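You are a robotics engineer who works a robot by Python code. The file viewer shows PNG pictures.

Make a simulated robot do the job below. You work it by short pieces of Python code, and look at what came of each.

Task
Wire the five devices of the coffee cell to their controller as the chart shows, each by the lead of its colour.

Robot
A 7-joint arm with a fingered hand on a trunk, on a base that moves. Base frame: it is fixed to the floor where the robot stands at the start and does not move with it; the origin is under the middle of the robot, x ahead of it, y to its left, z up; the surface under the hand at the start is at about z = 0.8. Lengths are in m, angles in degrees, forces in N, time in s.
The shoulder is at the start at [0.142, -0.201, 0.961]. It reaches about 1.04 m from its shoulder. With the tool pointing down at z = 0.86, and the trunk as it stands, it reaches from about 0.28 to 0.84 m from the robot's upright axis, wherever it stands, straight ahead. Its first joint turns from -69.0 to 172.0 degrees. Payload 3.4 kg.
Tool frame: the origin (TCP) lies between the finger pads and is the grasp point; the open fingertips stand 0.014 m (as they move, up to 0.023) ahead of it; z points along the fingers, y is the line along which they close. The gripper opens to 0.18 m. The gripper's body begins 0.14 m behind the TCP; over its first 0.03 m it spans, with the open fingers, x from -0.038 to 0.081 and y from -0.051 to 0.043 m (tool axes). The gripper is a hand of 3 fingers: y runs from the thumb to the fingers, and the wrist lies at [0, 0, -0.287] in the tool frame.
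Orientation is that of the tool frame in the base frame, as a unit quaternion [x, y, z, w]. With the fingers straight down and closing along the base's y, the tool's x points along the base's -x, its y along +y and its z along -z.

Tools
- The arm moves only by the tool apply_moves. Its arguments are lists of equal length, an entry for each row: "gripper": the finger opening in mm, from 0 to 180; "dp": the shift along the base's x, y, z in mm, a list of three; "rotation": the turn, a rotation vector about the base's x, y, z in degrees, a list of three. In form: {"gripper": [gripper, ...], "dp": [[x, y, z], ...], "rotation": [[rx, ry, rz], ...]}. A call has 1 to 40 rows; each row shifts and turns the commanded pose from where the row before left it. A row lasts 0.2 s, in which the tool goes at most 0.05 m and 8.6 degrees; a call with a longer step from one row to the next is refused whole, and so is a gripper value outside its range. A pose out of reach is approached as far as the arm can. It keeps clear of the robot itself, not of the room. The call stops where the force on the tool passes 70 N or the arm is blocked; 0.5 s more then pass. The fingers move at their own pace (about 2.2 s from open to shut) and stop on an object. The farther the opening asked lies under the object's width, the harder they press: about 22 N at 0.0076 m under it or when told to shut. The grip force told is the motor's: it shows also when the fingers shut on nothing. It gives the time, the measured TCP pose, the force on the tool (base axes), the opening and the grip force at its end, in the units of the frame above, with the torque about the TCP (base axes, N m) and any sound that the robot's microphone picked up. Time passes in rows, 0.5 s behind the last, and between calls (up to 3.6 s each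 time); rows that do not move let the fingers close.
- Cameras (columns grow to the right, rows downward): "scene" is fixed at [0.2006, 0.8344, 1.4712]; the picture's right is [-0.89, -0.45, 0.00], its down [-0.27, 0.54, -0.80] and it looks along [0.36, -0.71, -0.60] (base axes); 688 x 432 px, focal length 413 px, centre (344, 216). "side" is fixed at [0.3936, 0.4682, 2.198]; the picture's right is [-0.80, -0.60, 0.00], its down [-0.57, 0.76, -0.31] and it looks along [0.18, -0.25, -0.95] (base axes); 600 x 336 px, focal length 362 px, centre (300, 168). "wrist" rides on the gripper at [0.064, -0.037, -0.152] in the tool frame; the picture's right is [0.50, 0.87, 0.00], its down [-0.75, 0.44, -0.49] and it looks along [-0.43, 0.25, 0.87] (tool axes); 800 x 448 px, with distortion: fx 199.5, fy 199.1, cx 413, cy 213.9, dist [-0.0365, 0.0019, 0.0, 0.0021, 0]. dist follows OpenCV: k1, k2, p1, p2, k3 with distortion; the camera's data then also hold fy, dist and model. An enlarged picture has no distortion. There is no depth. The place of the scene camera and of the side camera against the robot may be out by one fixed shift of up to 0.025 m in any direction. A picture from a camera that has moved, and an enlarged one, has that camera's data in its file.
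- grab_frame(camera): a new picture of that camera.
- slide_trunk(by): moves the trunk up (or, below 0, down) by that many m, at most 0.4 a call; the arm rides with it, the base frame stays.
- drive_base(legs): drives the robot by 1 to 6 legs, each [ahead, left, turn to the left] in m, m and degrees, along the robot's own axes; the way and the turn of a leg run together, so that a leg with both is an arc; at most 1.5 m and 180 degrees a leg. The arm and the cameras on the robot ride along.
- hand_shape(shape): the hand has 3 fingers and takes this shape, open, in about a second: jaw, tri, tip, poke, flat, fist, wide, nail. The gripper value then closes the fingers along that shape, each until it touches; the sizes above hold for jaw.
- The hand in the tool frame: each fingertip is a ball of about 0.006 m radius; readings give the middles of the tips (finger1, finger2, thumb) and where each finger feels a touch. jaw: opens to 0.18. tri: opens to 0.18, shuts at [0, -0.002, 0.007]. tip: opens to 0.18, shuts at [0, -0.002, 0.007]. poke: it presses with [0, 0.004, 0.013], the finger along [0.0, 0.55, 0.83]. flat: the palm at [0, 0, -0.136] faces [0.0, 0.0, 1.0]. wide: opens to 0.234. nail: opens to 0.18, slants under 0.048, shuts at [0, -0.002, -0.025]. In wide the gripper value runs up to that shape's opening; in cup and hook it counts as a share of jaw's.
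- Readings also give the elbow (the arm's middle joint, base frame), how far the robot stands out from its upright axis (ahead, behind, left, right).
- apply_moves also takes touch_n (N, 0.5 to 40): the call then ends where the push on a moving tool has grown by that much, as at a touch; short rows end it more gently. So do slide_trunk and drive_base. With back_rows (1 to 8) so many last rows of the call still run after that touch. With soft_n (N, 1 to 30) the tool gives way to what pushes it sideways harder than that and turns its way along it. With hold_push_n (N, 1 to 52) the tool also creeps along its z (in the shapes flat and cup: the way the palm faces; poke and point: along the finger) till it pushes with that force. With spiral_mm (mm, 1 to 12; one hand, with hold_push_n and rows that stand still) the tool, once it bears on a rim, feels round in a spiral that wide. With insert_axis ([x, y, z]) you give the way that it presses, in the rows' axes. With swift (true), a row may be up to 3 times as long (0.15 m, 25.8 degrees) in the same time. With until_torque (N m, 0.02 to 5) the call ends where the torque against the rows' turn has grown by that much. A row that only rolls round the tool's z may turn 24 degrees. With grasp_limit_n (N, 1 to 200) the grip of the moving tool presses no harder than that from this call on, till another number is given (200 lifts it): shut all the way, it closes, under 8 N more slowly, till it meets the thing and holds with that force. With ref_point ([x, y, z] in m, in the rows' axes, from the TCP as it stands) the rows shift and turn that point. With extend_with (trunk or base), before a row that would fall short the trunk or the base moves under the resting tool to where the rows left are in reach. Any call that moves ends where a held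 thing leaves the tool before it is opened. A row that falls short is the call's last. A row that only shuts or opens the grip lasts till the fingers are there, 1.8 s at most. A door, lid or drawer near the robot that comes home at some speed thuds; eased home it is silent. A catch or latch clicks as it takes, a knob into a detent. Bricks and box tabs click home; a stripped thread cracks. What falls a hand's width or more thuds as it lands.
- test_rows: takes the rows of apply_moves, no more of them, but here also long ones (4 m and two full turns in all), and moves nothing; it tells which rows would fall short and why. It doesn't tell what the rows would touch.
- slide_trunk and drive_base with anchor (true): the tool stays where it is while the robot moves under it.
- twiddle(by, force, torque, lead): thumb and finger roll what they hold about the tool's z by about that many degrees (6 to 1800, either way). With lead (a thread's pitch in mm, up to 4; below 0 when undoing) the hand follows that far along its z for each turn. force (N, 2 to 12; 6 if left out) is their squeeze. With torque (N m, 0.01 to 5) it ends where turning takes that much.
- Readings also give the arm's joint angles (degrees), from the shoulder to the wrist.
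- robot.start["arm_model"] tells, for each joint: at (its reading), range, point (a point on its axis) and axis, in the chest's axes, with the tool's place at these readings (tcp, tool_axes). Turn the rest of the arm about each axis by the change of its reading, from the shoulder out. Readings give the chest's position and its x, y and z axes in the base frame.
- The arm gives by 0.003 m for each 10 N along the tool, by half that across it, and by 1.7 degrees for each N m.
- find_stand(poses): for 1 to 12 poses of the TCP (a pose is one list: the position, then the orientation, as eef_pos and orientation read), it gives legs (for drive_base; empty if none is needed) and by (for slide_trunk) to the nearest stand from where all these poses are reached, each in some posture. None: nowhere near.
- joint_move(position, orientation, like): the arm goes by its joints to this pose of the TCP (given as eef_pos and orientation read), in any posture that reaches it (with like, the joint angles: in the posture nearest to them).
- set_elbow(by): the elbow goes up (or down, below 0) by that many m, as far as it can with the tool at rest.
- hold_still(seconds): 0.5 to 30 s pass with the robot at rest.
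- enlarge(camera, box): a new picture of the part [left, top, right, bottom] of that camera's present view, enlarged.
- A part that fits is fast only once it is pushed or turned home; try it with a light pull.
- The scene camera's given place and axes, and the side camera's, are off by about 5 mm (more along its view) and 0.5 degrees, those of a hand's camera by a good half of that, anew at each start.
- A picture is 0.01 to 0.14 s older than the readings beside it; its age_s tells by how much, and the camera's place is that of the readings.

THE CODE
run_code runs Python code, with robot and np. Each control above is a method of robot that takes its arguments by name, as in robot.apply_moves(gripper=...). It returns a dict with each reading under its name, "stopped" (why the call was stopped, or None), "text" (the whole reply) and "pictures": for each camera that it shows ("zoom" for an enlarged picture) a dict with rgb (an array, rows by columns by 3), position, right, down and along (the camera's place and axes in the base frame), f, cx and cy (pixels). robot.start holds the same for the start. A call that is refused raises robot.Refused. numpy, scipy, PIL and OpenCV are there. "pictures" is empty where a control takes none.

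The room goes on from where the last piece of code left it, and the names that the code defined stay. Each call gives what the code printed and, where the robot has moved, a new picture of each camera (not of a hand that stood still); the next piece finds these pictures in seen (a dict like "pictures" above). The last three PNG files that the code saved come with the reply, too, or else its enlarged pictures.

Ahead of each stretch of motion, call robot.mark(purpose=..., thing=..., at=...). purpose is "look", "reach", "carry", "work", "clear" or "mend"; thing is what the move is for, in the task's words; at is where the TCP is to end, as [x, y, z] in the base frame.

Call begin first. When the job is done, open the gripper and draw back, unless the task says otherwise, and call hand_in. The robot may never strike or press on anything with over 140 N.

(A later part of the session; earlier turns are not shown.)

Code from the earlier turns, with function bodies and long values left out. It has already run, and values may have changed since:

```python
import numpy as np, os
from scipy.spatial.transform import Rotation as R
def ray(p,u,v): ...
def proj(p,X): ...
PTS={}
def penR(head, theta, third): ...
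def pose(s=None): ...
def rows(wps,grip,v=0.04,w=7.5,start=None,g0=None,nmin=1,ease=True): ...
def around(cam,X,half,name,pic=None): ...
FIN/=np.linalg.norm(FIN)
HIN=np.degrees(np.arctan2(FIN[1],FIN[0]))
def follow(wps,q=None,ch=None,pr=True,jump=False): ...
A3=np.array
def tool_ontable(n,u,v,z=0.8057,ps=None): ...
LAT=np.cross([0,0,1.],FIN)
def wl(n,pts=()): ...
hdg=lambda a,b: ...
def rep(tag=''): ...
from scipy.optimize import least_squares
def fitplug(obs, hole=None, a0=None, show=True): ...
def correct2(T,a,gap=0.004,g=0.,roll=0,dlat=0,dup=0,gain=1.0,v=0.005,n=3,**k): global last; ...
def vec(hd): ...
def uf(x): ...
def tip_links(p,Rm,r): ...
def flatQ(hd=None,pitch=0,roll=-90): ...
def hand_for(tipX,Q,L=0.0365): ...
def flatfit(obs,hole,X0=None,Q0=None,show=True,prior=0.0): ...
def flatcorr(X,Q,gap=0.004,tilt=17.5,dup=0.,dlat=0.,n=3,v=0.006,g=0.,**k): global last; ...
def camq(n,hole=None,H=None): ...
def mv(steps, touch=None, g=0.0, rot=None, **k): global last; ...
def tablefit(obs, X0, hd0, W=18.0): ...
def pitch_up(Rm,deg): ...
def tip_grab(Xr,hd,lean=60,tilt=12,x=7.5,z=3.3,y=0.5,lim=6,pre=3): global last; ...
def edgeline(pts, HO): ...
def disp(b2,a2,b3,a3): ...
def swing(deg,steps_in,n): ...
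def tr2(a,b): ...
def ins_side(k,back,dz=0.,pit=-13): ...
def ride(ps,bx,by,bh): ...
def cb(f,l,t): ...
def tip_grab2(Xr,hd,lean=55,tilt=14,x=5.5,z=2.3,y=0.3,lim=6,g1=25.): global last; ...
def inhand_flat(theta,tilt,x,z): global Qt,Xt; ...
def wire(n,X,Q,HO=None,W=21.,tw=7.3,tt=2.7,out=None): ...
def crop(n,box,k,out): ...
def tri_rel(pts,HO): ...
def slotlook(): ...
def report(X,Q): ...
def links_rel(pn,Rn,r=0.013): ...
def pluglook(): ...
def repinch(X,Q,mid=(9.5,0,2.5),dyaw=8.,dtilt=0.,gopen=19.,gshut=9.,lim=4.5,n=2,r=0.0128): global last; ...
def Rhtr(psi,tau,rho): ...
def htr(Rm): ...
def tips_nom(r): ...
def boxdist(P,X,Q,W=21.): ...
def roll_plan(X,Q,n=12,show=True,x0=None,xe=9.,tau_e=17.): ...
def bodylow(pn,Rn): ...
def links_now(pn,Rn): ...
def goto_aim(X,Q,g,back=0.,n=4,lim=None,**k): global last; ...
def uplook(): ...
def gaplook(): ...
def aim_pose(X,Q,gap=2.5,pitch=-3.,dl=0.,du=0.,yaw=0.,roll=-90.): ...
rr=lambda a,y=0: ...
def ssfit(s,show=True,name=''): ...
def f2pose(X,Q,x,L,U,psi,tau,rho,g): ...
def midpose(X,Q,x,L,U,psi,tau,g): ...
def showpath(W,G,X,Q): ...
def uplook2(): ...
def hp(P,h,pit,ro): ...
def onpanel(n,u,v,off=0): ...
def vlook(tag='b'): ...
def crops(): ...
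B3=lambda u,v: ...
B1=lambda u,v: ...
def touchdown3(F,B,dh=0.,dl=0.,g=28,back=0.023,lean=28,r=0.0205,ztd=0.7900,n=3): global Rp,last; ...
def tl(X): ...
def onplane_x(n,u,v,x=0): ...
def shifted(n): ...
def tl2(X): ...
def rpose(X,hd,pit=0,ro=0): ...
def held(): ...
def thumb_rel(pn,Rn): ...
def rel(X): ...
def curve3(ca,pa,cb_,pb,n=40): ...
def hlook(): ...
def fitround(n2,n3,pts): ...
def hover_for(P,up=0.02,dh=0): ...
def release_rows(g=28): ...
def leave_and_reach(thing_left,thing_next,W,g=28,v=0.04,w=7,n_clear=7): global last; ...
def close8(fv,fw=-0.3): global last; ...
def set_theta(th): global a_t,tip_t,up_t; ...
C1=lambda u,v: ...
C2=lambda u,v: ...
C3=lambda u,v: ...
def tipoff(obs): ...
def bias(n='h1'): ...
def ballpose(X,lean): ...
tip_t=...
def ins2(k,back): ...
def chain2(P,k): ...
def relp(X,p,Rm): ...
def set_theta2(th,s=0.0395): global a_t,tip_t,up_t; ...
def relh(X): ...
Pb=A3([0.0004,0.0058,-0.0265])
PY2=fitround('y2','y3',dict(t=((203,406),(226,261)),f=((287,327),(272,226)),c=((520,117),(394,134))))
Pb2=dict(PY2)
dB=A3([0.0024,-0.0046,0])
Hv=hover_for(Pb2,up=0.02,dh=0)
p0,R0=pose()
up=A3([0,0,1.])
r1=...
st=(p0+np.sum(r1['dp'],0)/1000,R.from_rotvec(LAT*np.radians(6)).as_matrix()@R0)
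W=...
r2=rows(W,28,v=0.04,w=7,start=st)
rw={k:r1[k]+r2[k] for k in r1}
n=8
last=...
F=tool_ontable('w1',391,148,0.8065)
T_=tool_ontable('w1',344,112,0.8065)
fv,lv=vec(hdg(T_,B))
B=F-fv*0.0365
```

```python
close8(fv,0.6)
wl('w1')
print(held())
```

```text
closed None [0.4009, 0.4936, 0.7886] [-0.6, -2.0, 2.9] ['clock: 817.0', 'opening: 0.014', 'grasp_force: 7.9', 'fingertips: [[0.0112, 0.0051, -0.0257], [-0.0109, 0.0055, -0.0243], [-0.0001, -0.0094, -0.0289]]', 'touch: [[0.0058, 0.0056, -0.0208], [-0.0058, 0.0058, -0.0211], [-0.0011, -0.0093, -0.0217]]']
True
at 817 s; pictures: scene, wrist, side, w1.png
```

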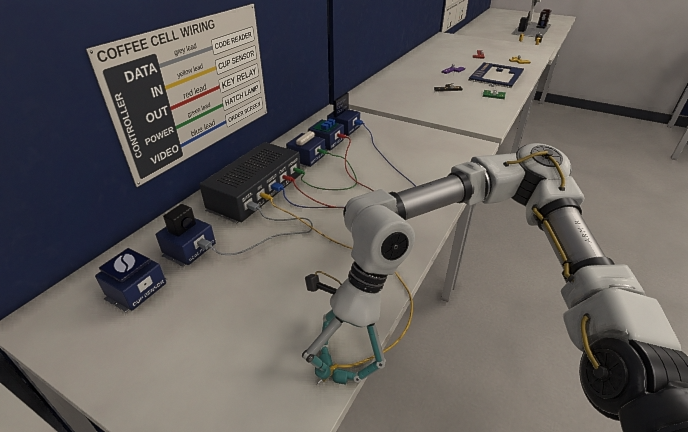

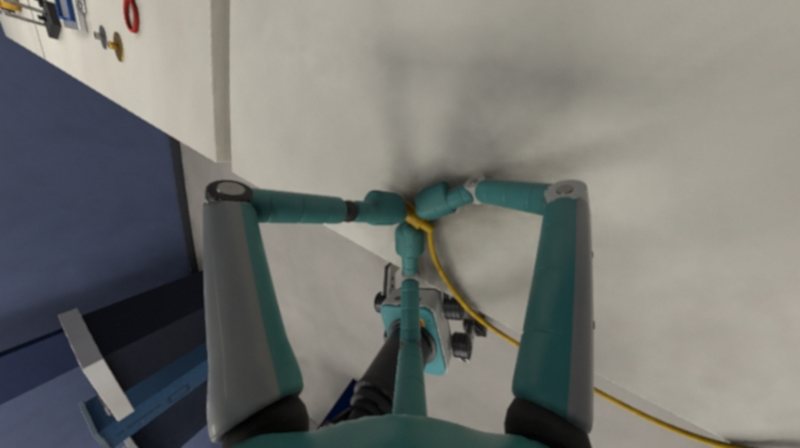

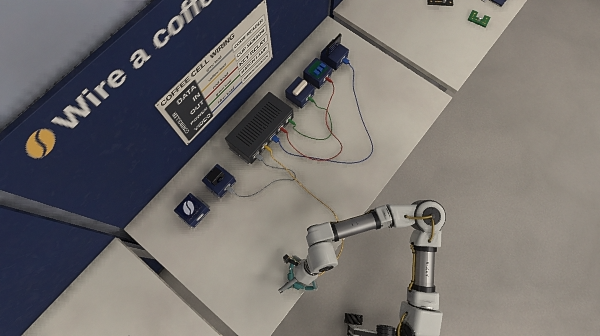

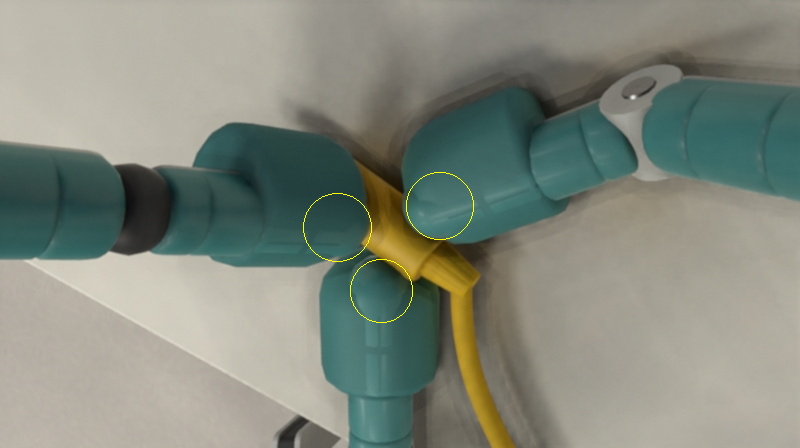

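```python
Hole=PTS['CUP'].copy(); set_theta2(41,0.039)
robot.mark(purpose="carry",thing="yellow lead, second plug to CUP SENSOR",at=[float(x) for x in rpose(Hole-FIN*0.003,HIN)[0]])
dz=[1.5,3,5,7,8,8,5]
last=robot.apply_moves(gripper=[0.]*len(dz),dp=[[0,0,z] for z in dz],rotation=[[0,0,0]]*len(dz),grasp_limit_n=8); rep('lift')
wl('h1'); p,Rm=pose(); X_=p+Rm@A3([0,-0.005,-0.015]); around('scene',X_,22,'h2')
Wc=[rpose((0.45,0.512,0.875),62,-10),rpose((0.60,0.512,0.89),28,-5),rpose((0.755,0.51,0.862),2,0),rpose(Hole-FIN*0.016+A3([0,0,0.001]),HIN)]
def grip_pose(lean,inn,upp,yaw=0): Rg=penR(HIN+yaw,lean,'thumb'); return (Hole+FIN*inn+A3([0,0,upp])-Rg@Pb,Rg)
ext=[grip_pose(46,-0.032,0.003),grip_pose(62,-0.032,-0.005),grip_pose(62,-0.024,-0.005)]
rw=rows(Wc+ext,0,v=0.032,w=6); print(robot.test_rows(**rw)['text']); o=follow(Wc+ext)
```

```text
lift None [0.4001, 0.4941, 0.8256] [0.3, 0.6, 1.4] ['clock: 818.8', 'opening: 0.0121', 'grasp_force: 7.7', 'fingertips: [[0.0096, 0.0038, -0.026], [-0.0098, 0.004, -0.0261], [-0.0004, -0.0084, -0.0288]]', 'touch: [[0.0062, 0.0041, -0.0232], [-0.0055, 0.0049, -0.0231], [-0.0004, -0.007, -0.0211]]']
every row is in reach
fingertips at the last pose, as now bent (base frame): [[0.796, 0.499, 0.834], [0.796, 0.519, 0.834], [0.8, 0.509, 0.846]]
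[ 39. 106.  -5. 112. -65.  64. -14.] err 0.0 margin 32 elbow [0.17 0.07 1.07] wrist [0.37 0.36 1.11]
[ 11. 122.  11. 100. -72.  47.  22.] err 0.0 margin 25 elbow [0.21 0.15 1.16] wrist [0.43 0.42 1.11]
[-18. 135.  27.  75. -83.  47.  51.] err 0.0 margin 12 elbow [0.29 0.27 1.15] wrist [0.55 0.5  1.06]
[-29. 137.  34.  63. -84.  49.  50.] err 0.0 margin 10 elbow [0.32 0.3  1.12] wrist [0.59 0.52 1.04]
[-32. 137.  38.  61. -91.  46.  53.] err 0.0 margin 10 elbow [0.33 0.3  1.1 ] wrist [0.6  0.52 1.03]
[ -32.  134.   40.   75. -127.   45.   85.] err 0.0 margin 11 elbow [0.32 0.29 1.1 ] wrist [0.56 0.52 0.96]
[ -34.  133.   43.   73. -127.   45.   82.] err 0.0 margin 14 elbow [0.33 0.28 1.09] wrist [0.57 0.52 0.96]
at 819 s; pictures: scene, wrist, side, h1.png, h2.png
```

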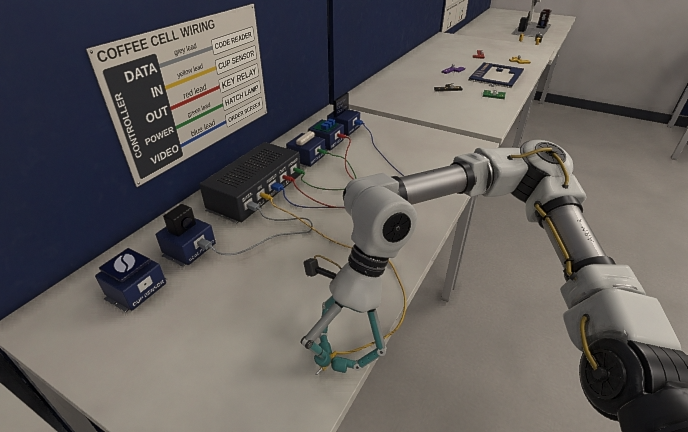

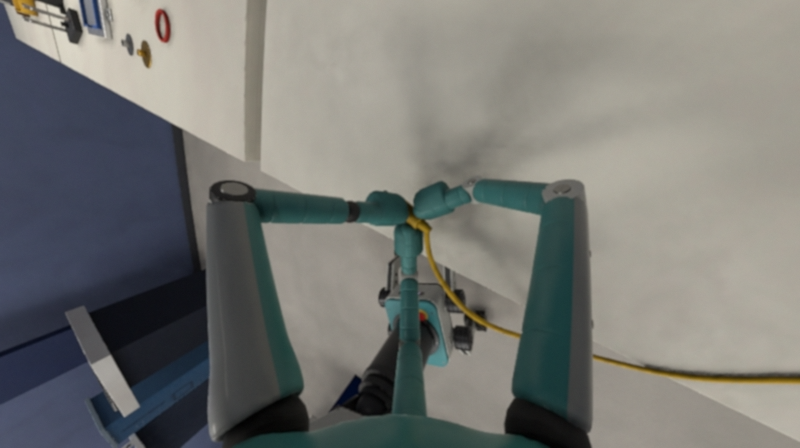

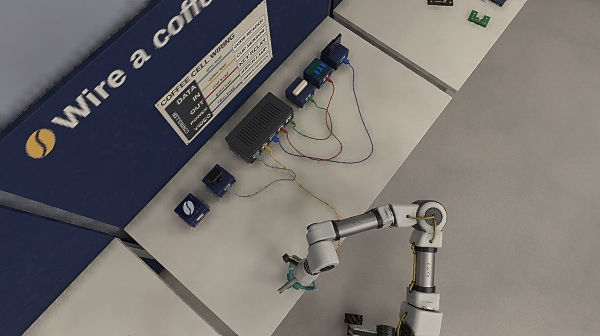

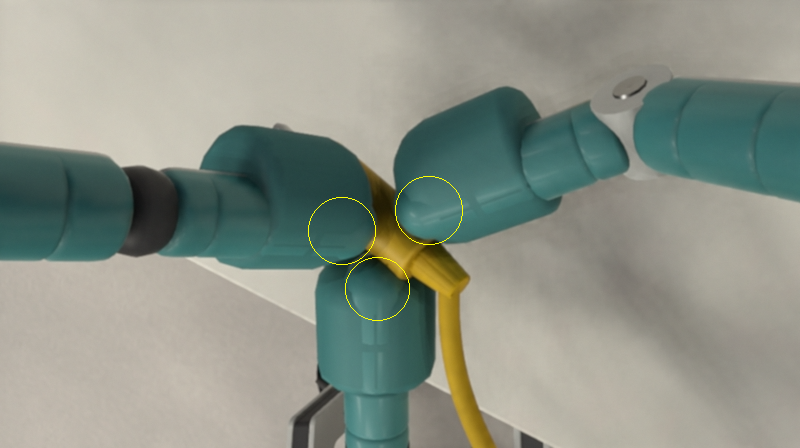

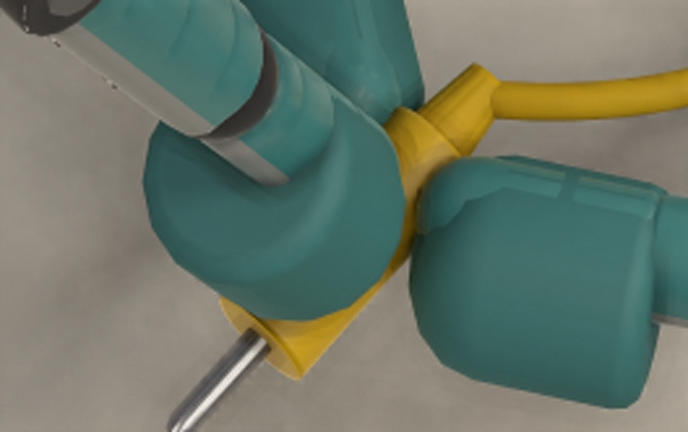

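```python
T,a,tt,at=fitplug([('h1',276,126,0),('h1',460,287,50.5),('h2',171,437,0),('h2',487,80,50.5)],None,a0=vec(71)[0])
th=float(np.clip(np.degrees(np.arcsin(at[2]))+1,40,48)); set_theta2(th,0.039)
Wc=[rpose((0.45,0.512,0.87),62,-15),rpose((0.60,0.512,0.885),28,-6),rpose((0.755,0.51,0.86),2,0),rpose(Hole-FIN*0.016+A3([0,0,0.001]),HIN)]
rw=rows(Wc,0,v=0.03,w=6); print(len(rw['dp']),robot.test_rows(**rw)['text'])
last=robot.apply_moves(**rw,grasp_limit_n=8); rep('carry'); print(last['joint angles'],last['elbow'])
hlook()
```

```text
tool tip [ -2.7 -24.5   4.2] axis [-0.046 -0.79   0.612] theta 37.7 rms 0.56
in,left,up [-413.4   -6.9   -4.1] yaw 77.7 pitch -10.1
17 every row is in reach
fingertips at the last pose, as now bent (base frame): [[0.762, 0.5, 0.841], [0.762, 0.52, 0.841], [0.771, 0.509, 0.851]]
carry None [0.7823, 0.5088, 0.8222] [0.9, 0.3, 0.0] ['clock: 822.9', 'opening: 0.0121', 'grasp_force: 7.6', 'fingertips: [[0.0096, 0.0038, -0.026], [-0.0098, 0.004, -0.0261], [-0.0004, -0.0084, -0.0288]]', 'touch: [[0.0063, 0.005, -0.0234], [-0.0049, 0.0055, -0.0228], [-0.0003, -0.007, -0.0213]]']
[-25.4, 140.2, 26.1, 63.4, -76.1, 45.4, 47.8] [0.3113, 0.3123, 1.1382]
at 823 s; pictures: scene, wrist, side, h1.png, h2.png, h3.png
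```

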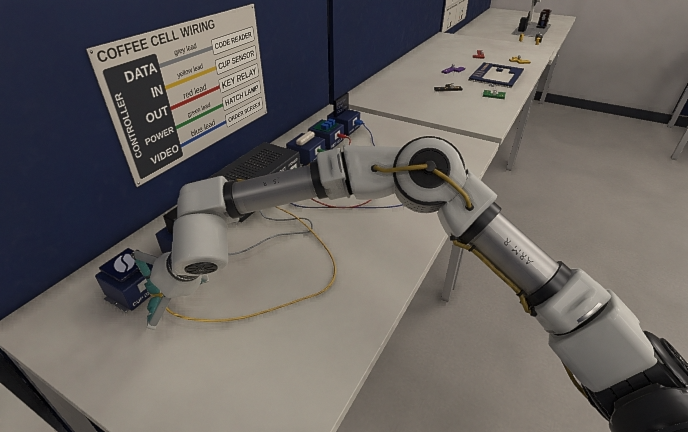

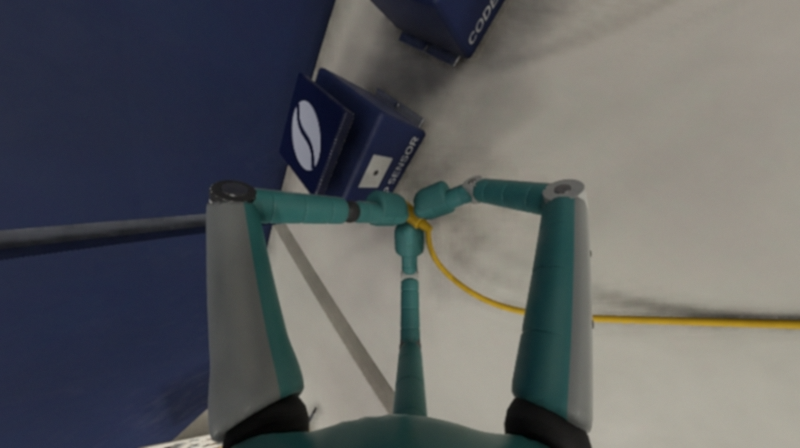

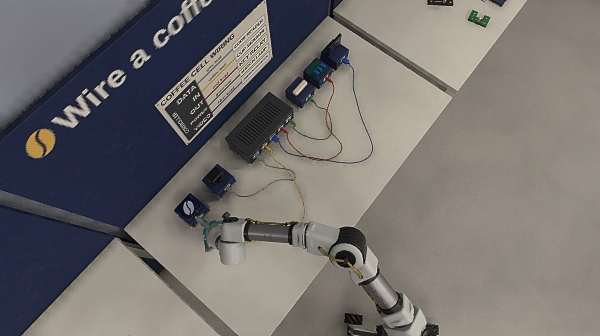

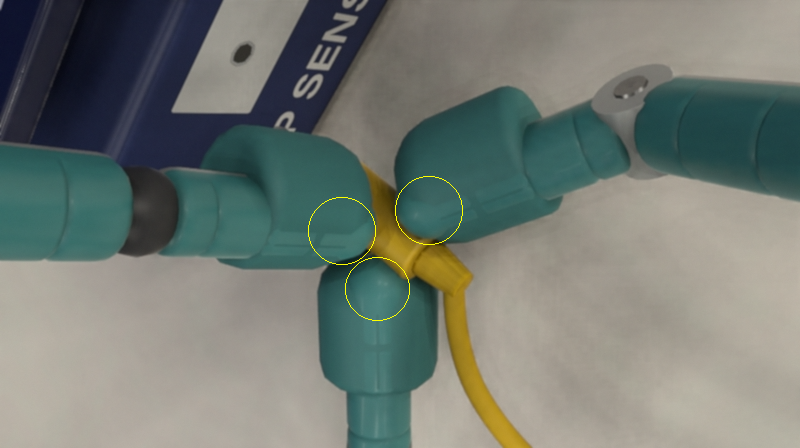

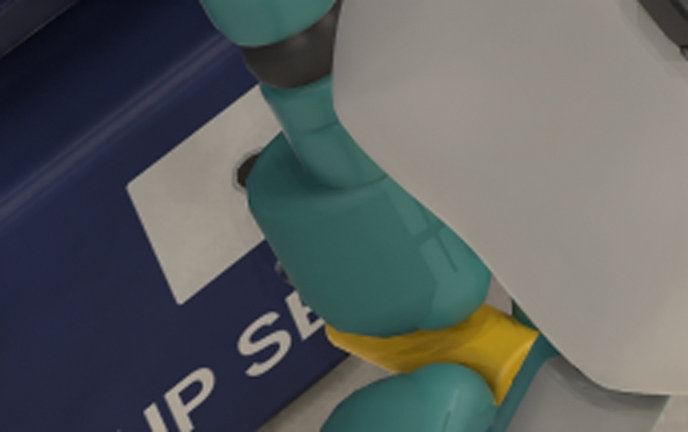

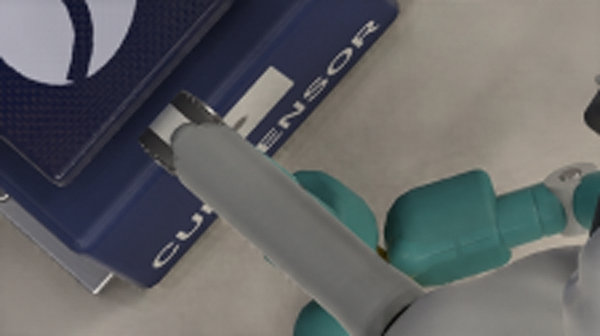

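```python
crop('h2',(220,130,400,400),3,'k2'); crop('h3',(200,90,330,300),4,'k3')
around('scene',Hole-FIN*0.04+LAT*0.005,22,'h4')
```

```text
at 823 s; pictures: k2.png, k3.png, h4.png
```

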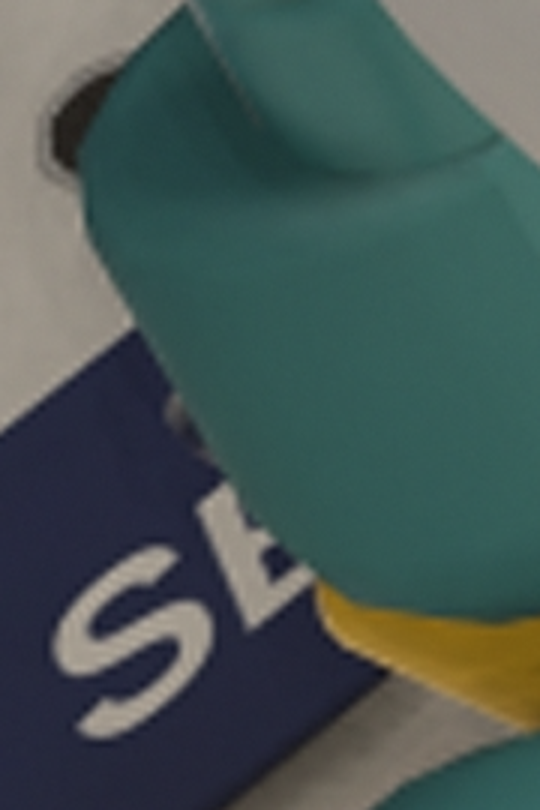

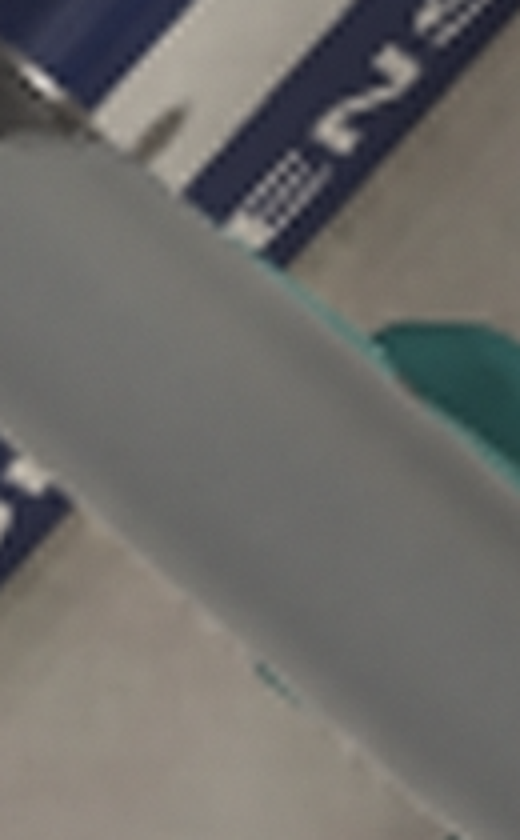

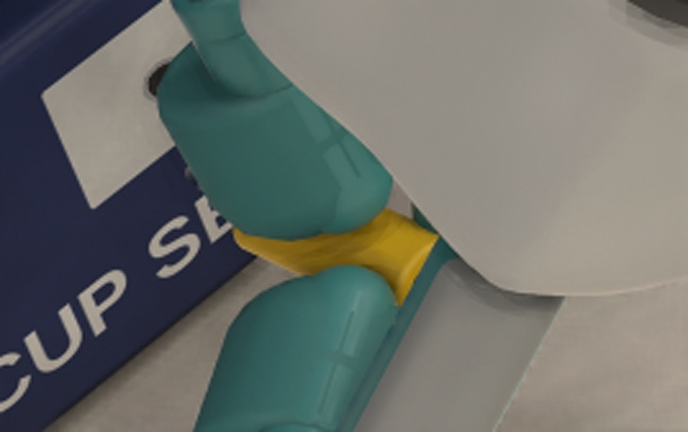

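```python
crop('h1',(330,130,500,320),4,'k1'); crop('h2',(300,280,560,420),3,'k2')
```

```text
at 823 s; pictures: k1.png, k2.png
```

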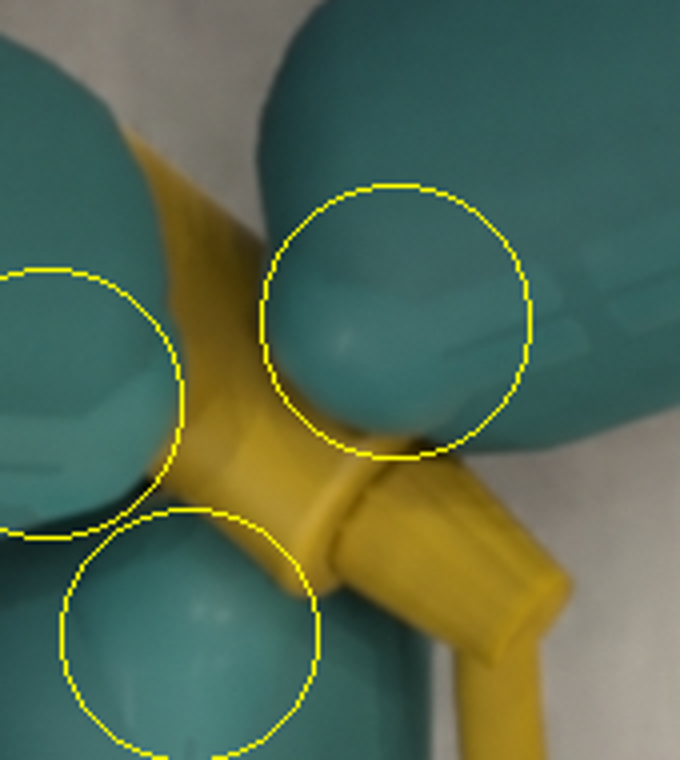

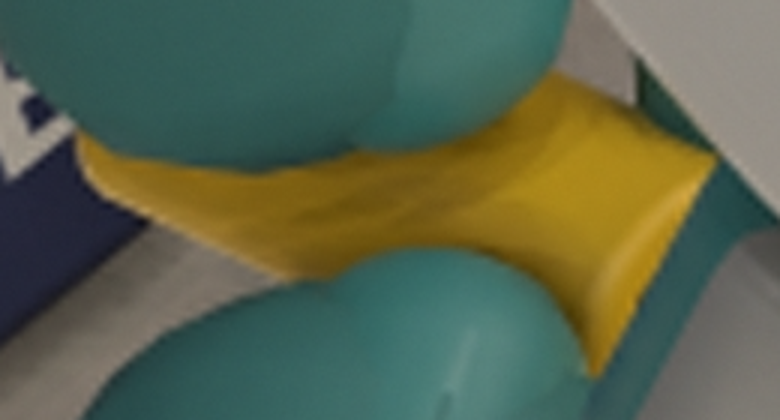

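```python
def fitedge(obs,edges,hole,a0=None,rad=6.07):
    p,Rm=pose(); rays=[(ray(camq(n,hole),u,v),s) for n,u,v,s in obs]; er=[ray(camq(n,hole),u,v) for n,u,v in edges]
    T0,a0,_,_=fitplug(obs,hole,a0=FIN,show=False) if a0 is None else (p+Rm@tip_t,a0,0,0)
    def un(x):
        a=R.from_rotvec(x[3:6]).apply(a0); return T0+x[:3]/1000,a/np.linalg.norm(a)
    def res(x):
        T,a=un(x); r=[]
        for (o,d),s in rays:
            X=T-a*s/1000; r+=list(((X-o)-d*((X-o)@d))*1000)
        for o,d in er:
            nn=np.cross(a,d); r.append(abs((T-o)@nn/np.linalg.norm(nn))*1000-rad)
        return np.r_[r,x[3:6]@a0]
    s=least_squares(res,np.zeros(6)); T,a=un(s.x); tt=Rm.T@(T-p); at=Rm.T@a
    print('tool tip',(tt*1000).round(1),'axis',at.round(3),'theta',round(np.degrees(np.arcsin(at[2])),1),'res',s.fun.round(1))
    d=T-Hole; print('in,left,up',(A3([d@FIN,d@LAT,d[2]])*1000).round(1),'yaw',round(np.degrees(np.arctan2(a@LAT,a@FIN)),1),'pitch',round(np.degrees(np.arcsin(a[2])),1))
    C_=np.linalg.pinv(s.jac.T@s.jac)*0.3**2; B_=np.stack([FIN,LAT,[0,0,1]]); print('sd tip',np.sqrt(np.diag(B_@C_[:3,:3]@B_.T)).round(2),'sd deg',np.degrees(np.sqrt(np.diag(B_@C_[3:,3:]@B_.T)))[1:].round(1))
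    return T,a,tt,at
HO={'h1':(243,53),'h2':(250,170),'h3':(240,123)}
k1=lambda u,v:('h1',330+u/4,130+v/4); k2=lambda u,v:('h2',300+u/3,280+v/3)
obs=[('h2',277,267,0),(*k1(530,622),50.5),(*k1(375,515),41)]
edges=[k1(128,128),k1(262,242),k1(165,490),k1(280,582),k2(105,197),k2(285,280),k2(555,70),k2(680,135)]
T,a,tt,at=fitedge(obs,edges,HO,a0=FIN)
```

```text
tool tip [-11.2 -20.5  -6.5] axis [-0.32  -0.594  0.738] theta 47.5 res [-2.4 -0.6 -2.1  1.5 -1.5 -0.3  1.4 -1.1  0.   2.5  0.7 -1.1 -0.3  1.7
  4.9 -3.9 -1.3 -0. ]
in,left,up [-24.2  11.3   3. ] yaw 19.1 pitch -10.4
sd tip [0.32 0.27 0.34] sd deg [2.9 1.7]
at 823 s; pictures: none, as the robot has not moved
```

```python
T0,a0,tt0,at0=fitplug(obs+[('h2',386,310,None),('h2',490,366,None),('h1',352,192,None)],HO,a0=FIN)
tip_t=tt0
T,a,tt,at=fitedge(obs,edges,HO,a0=a0)
p,Rm=pose()
for t_ in last['touch']:
    d=A3(t_)-tt; s=-(d@at); r=d+at*s; print(round(s*1000,1),(r*1000).round(1),round(np.linalg.norm(r)*1000,1))
```

```text
tool tip [ -8.9 -23.8  -0.1] axis [-0.077 -0.812  0.578] theta 35.3 rms 0.46
in,left,up [-17.5   8.9   0.2] yaw 4.6 pitch 4.7
tool tip [ -8.8 -23.7  -0. ] axis [-0.081 -0.808  0.583] theta 35.7 res [-0.6 -0.8 -0.2  0.1 -0.1 -0.   0.5 -0.7 -0.1  0.8  0.3 -0.1 -0.1 -0.1
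 -0.3  0.1 -0.1  0. ]
in,left,up [-17.5   8.9   0.2] yaw 4.8 pitch 4.3
sd tip [0.24 0.26 0.4 ] sd deg [1.6 1.4]
38.1 [12.1 -2.1 -1.2] 12.3
37.2 [ 0.9 -0.9 -1.1] 1.6
26.6 [ 6.4 -4.8 -5.7] 9.8
at 823 s; pictures: none, as the robot has not moved
```

```python
a2=a.copy(); a2[2]=np.sin(np.radians(2.0)); a2/=np.linalg.norm(a2)
correct2(T,a2,gap=0.004,grasp_limit_n=7)
hlook()
```

```text
shift [12.  -7.8  0.5] rot [ 0.1  2.  -4.8]
 None [0.7941, 0.5016, 0.8238] [-0.5, 0.7, -0.9] ['clock: 825.1', 'opening: 0.0122', 'grasp_force: 7.0', 'fingertips: [[0.0096, 0.0038, -0.026], [-0.0098, 0.004, -0.0261], [-0.0004, -0.0084, -0.0288]]', 'touch: [[0.0065, 0.0041, -0.0243], [-0.0057, 0.0049, -0.0237], [-0.0016, -0.008, -0.0213]]']
at 825 s; pictures: scene, wrist, side, h1.png, h2.png, h3.png
```

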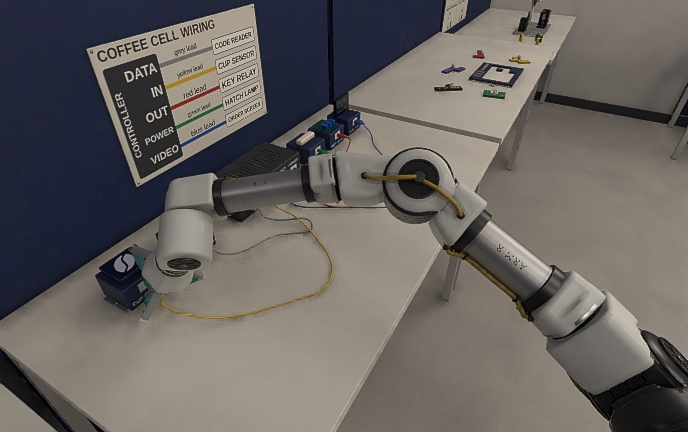

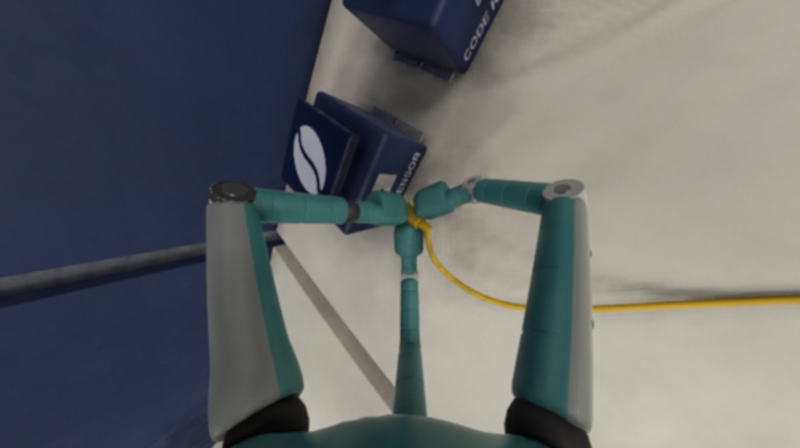

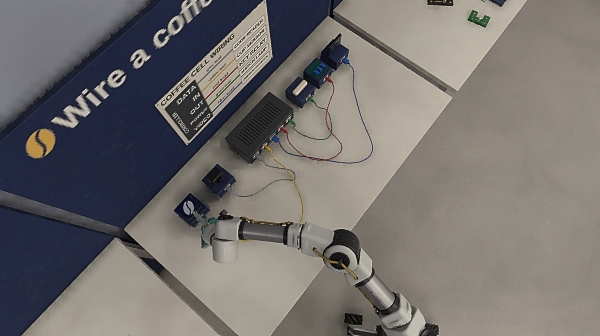

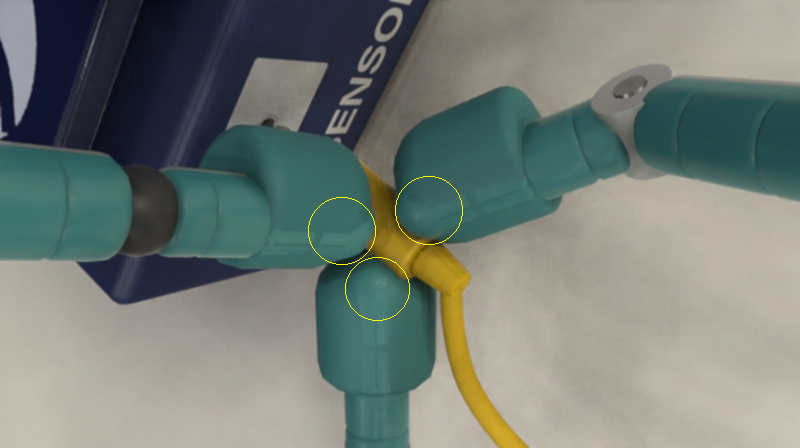

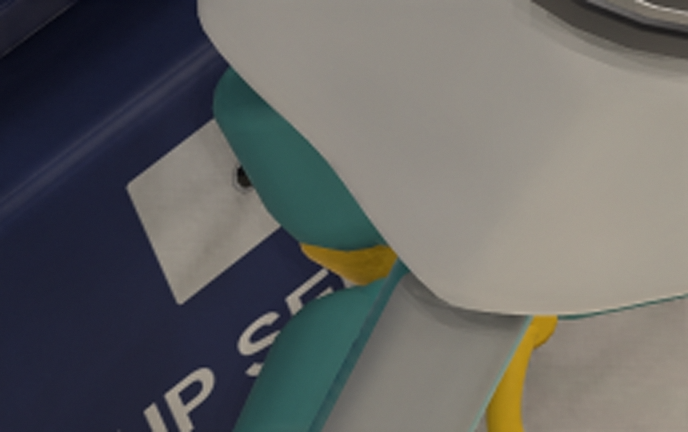

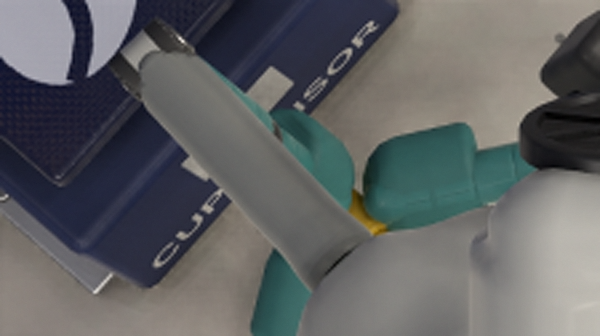

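```python
crop('h1',(225,50,335,150),7,'k1'); crop('h2',(215,140,405,300),4,'k2'); crop('h2',(470,290,580,380),5,'k3')
```

```text
at 825 s; pictures: k1.png, k2.png, k3.png
```

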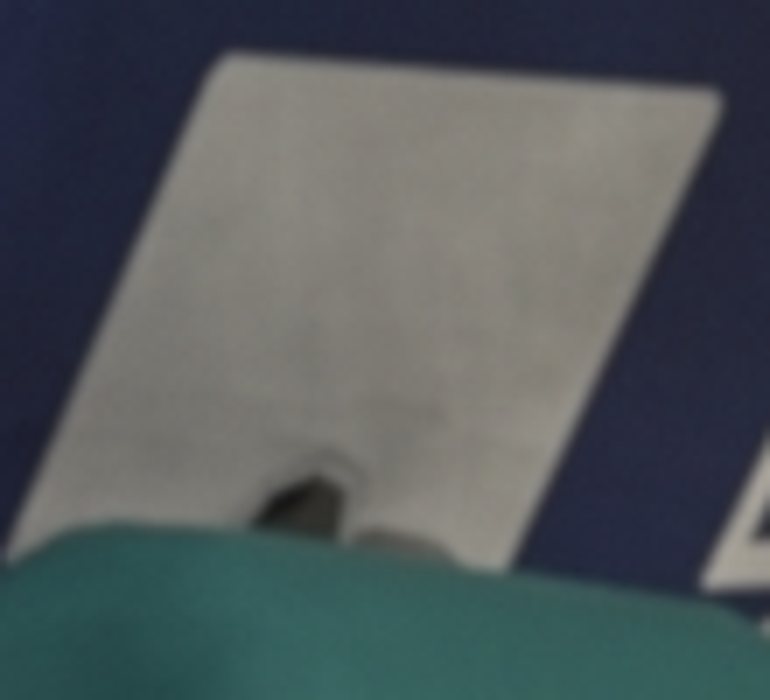

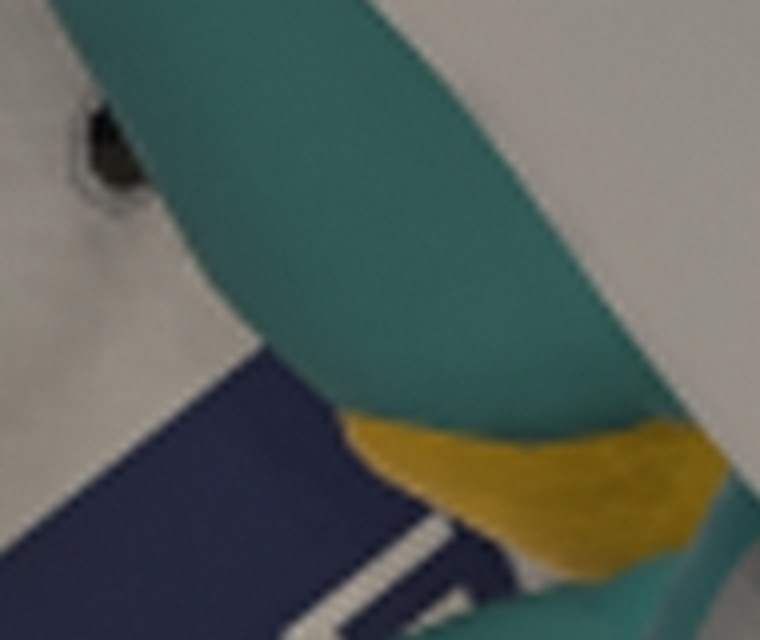

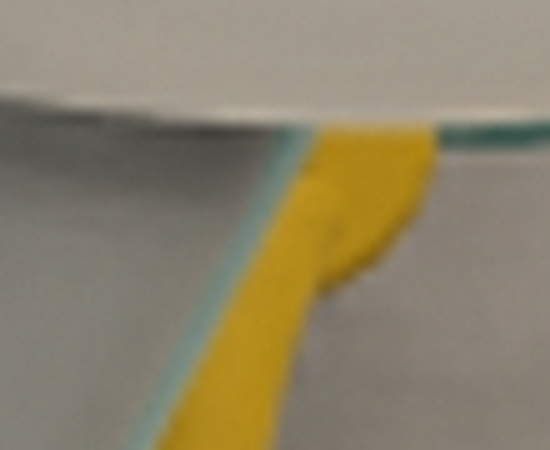

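```python
HO={'h1':(266.2,126.4),'h2':(250,170),'h3':(240,123)}
obs=[('h1',276.1,128.6,0),('h1',461,285,50.5),('h2',536,321,50.5)]
edges=[('h1',361,161),('h1',395.5,190.5),('h2',215+385/4,140+480/4),('h2',215+540/4,140+568/4),('h3',355,192)]
p,Rm=pose(); tip_t=Rm.T@(Hole-FIN*0.003-p)
T,a,tt,at=fitedge(obs,edges[:4],HO,a0=FIN)
for nm,X_ in (('hole',Hole),('tip',T),('front',T-a*0.014),('tail',T-a*0.0505)):
    print(nm,[np.round(proj(camq(n,HO),X_),1) for n in ('h1','h2','h3')])
```

```text
tool tip [ -7.5 -23.9   1.6] axis [-0.066 -0.777  0.626] theta 38.7 res [-0.5  0.4 -0.2  1.   0.   0.3 -0.4  0.1 -0.5  0.2 -0.   0.3  0.4 -0. ]
in,left,up [-3.1 -0.7 -0.1] yaw -0.9 pitch -0.8
sd tip [0.24 0.23 0.4 ] sd deg [0.6 0.4]
hole [array([266.2, 126.4]), array([250., 170.]), array([240., 123.])]
tip [array([277.9, 131.4]), array([271.6, 176. ]), array([251.8, 128.9])]
front [array([323. , 169.6]), array([344.3, 216.7]), array([293.6, 166.6])]
tail [array([456. , 282.4]), array([538.8, 325.4]), array([403.6, 265.7])]
at 825 s; pictures: none, as the robot has not moved
```

```python
robot.mark(purpose="work",thing="yellow plug into CUP SENSOR",at=[float(x) for x in pose()[0]+FIN*0.017])
mv([(0.8,0.6,0),(1.2,0.1,0),(1.3,0,0),(1.3,0,0),(1.3,0,0),(1.3,0,0),(1.2,0,0),(1.0,0,0)],3,g=0.,grasp_limit_n=7)
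hlook()
```

```text
moved in,left,up [6.6 0.3 0.2] F [-0.1, -0.5, -0.3] | stopped in row 8: the force on the tool changed by as much as was asked; the commanded pose now lies on the row's line, as far along as the tool got | ['grasp_force: 7.1', 'fingertips: [[0.01, 0.0027, -0.026], [-0.0098, 0.004, -0.0261], [-0.0004, -0.0099, -0.0274]]', 'touch: [[0.0057, 0.0037, -0.023], [-0.0051, 0.0059, -0.0231], -]']
at 827 s; pictures: scene, wrist, side, h1.png, h2.png, h3.png
```

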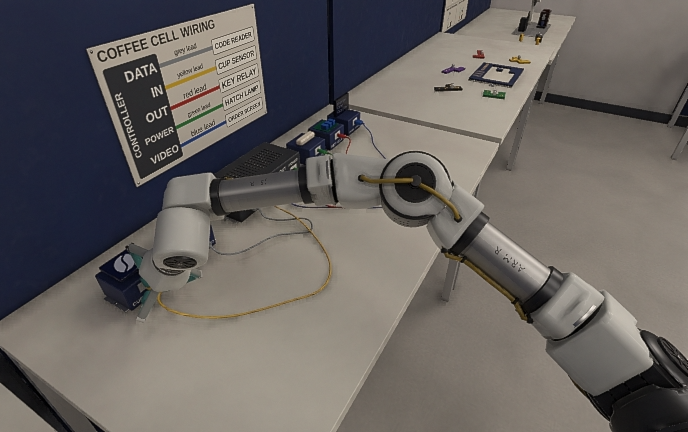

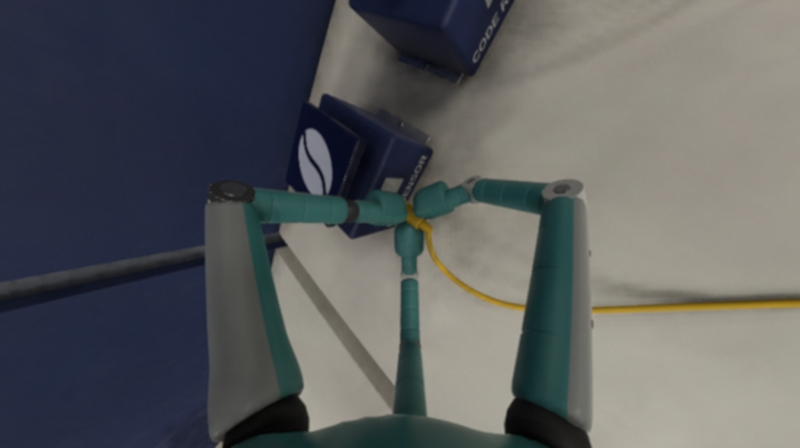

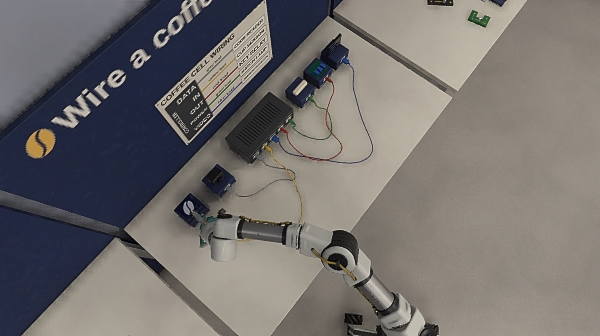

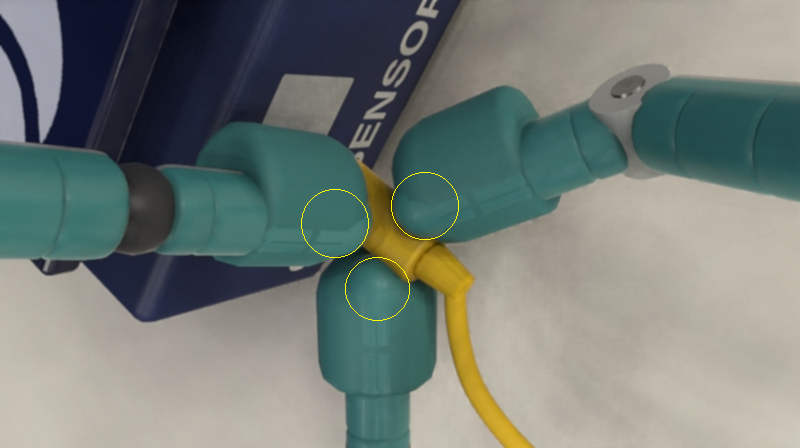

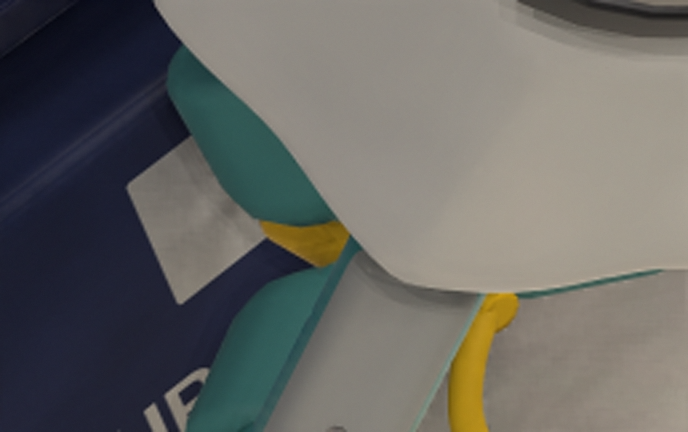

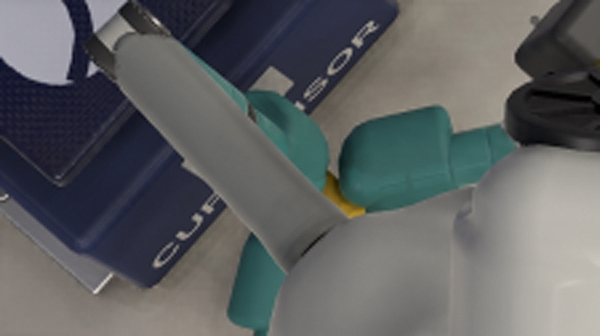

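```python
HO={'h1':(292.5,143),'h2':(250,170),'h3':(240,123)}
crop('h2',(440,270,550,360),5,'k3')
off=tipoff([('h1',462,288),('h2',497,304)])
p,Rm=pose(); print('lean',np.degrees(np.arcsin((Rm@A3([0,0,1.]))@FIN)), 'roll',np.degrees(np.arcsin((Rm@A3([1.,0,0]))[2])),'yaw',np.degrees(np.arcsin((Rm@A3([1.,0,0]))@FIN)))
for t_ in list(last['fingertips']): print(relh(p+Rm@A3(t_)))
for d_ in (44,45.5,47): print(d_,[np.round(proj(camq(n,HO),Hole-FIN*d_/1000),1) for n in ('h1','h2','h3')])
print(last['joint angles'])
```

```text
tip in,left,up [-47.8   0.7   1.7] [0.3, 0.3]
lean 37.86855276947036 roll 0.3126161139643231 yaw -4.689825089679816
[-35.8 -14.8   5.5]
[-35.3   5.    4.7]
[-26.   -5.1  14.3]
44 [array([451.1, 271.1]), array([487.4, 299.2]), array([374.7, 240.1])]
45.5 [array([457.1, 275.9]), array([495.6, 303.7]), array([379.4, 244.1])]
47 [array([463.2, 280.8]), array([503.9, 308.2]), array([384. , 248.1])]
[-30.9, 141.6, 31.5, 54.3, -75.3, 51.5, 46.5]
at 827 s; pictures: k3.png
```

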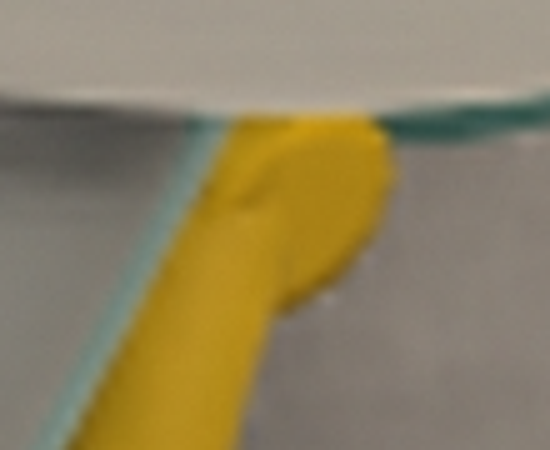

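```python
off=tipoff([('h1',462,288),('h2',502.4,314.4)])
for n,u,v in (('h1',462,288),('h2',502.4,314.4)):
    o,d=ray(camq(n,HO),u,v)
    for z in (-0.001,0,0.001):
        print(n,z,relh(o+d*(Hole[2]+z-o[2])/d[2]))
```

```text
tip in,left,up [-47.8   1.    0.3] [0.2, 0.2]
h1 -0.001 [-47.2   1.8  -1. ]
h1 0 [-47.5   1.3   0. ]
h1 0.001 [-47.8   0.8   1. ]
h2 -0.001 [-46.7   0.3  -1. ]
h2 0 [-47.7   0.8   0. ]
h2 0.001 [-48.6   1.3   1. ]
at 827 s; pictures: none, as the robot has not moved
```

```python
p,Rm=pose(); ref=Rm@A3([0,0.0045,-0.0245])
rv=list(-LAT*3.0+A3([0,0,1.2]))
mv([(0.8,-0.3,0)]*3+[(1.4,0,-0.1)]*4+[(1.0,0,0)],8,g=0.,rot=[rv]*3+[[0,0,0]]*5,ref_point=[float(x) for x in ref],grasp_limit_n=11)
print(last['joint angles'])
hlook()
```

```text
moved in,left,up [8.4 0.4 3.6] F [-7.9, -0.8, 0.4] | None | ['grasp_force: 10.8', 'fingertips: [[0.01, 0.0042, -0.0268], [-0.0099, 0.0048, -0.0271], [0.0, -0.0075, -0.0283]]', 'touch: [[0.0059, 0.0048, -0.0225], [-0.0053, 0.0064, -0.0233], [0.0001, -0.0049, -0.022]]']
[-28.9, 138.7, 31.1, 62.9, -89.3, 43.1, 56.5]
at 829 s; pictures: scene, wrist, side, h1.png, h2.png, h3.png
```

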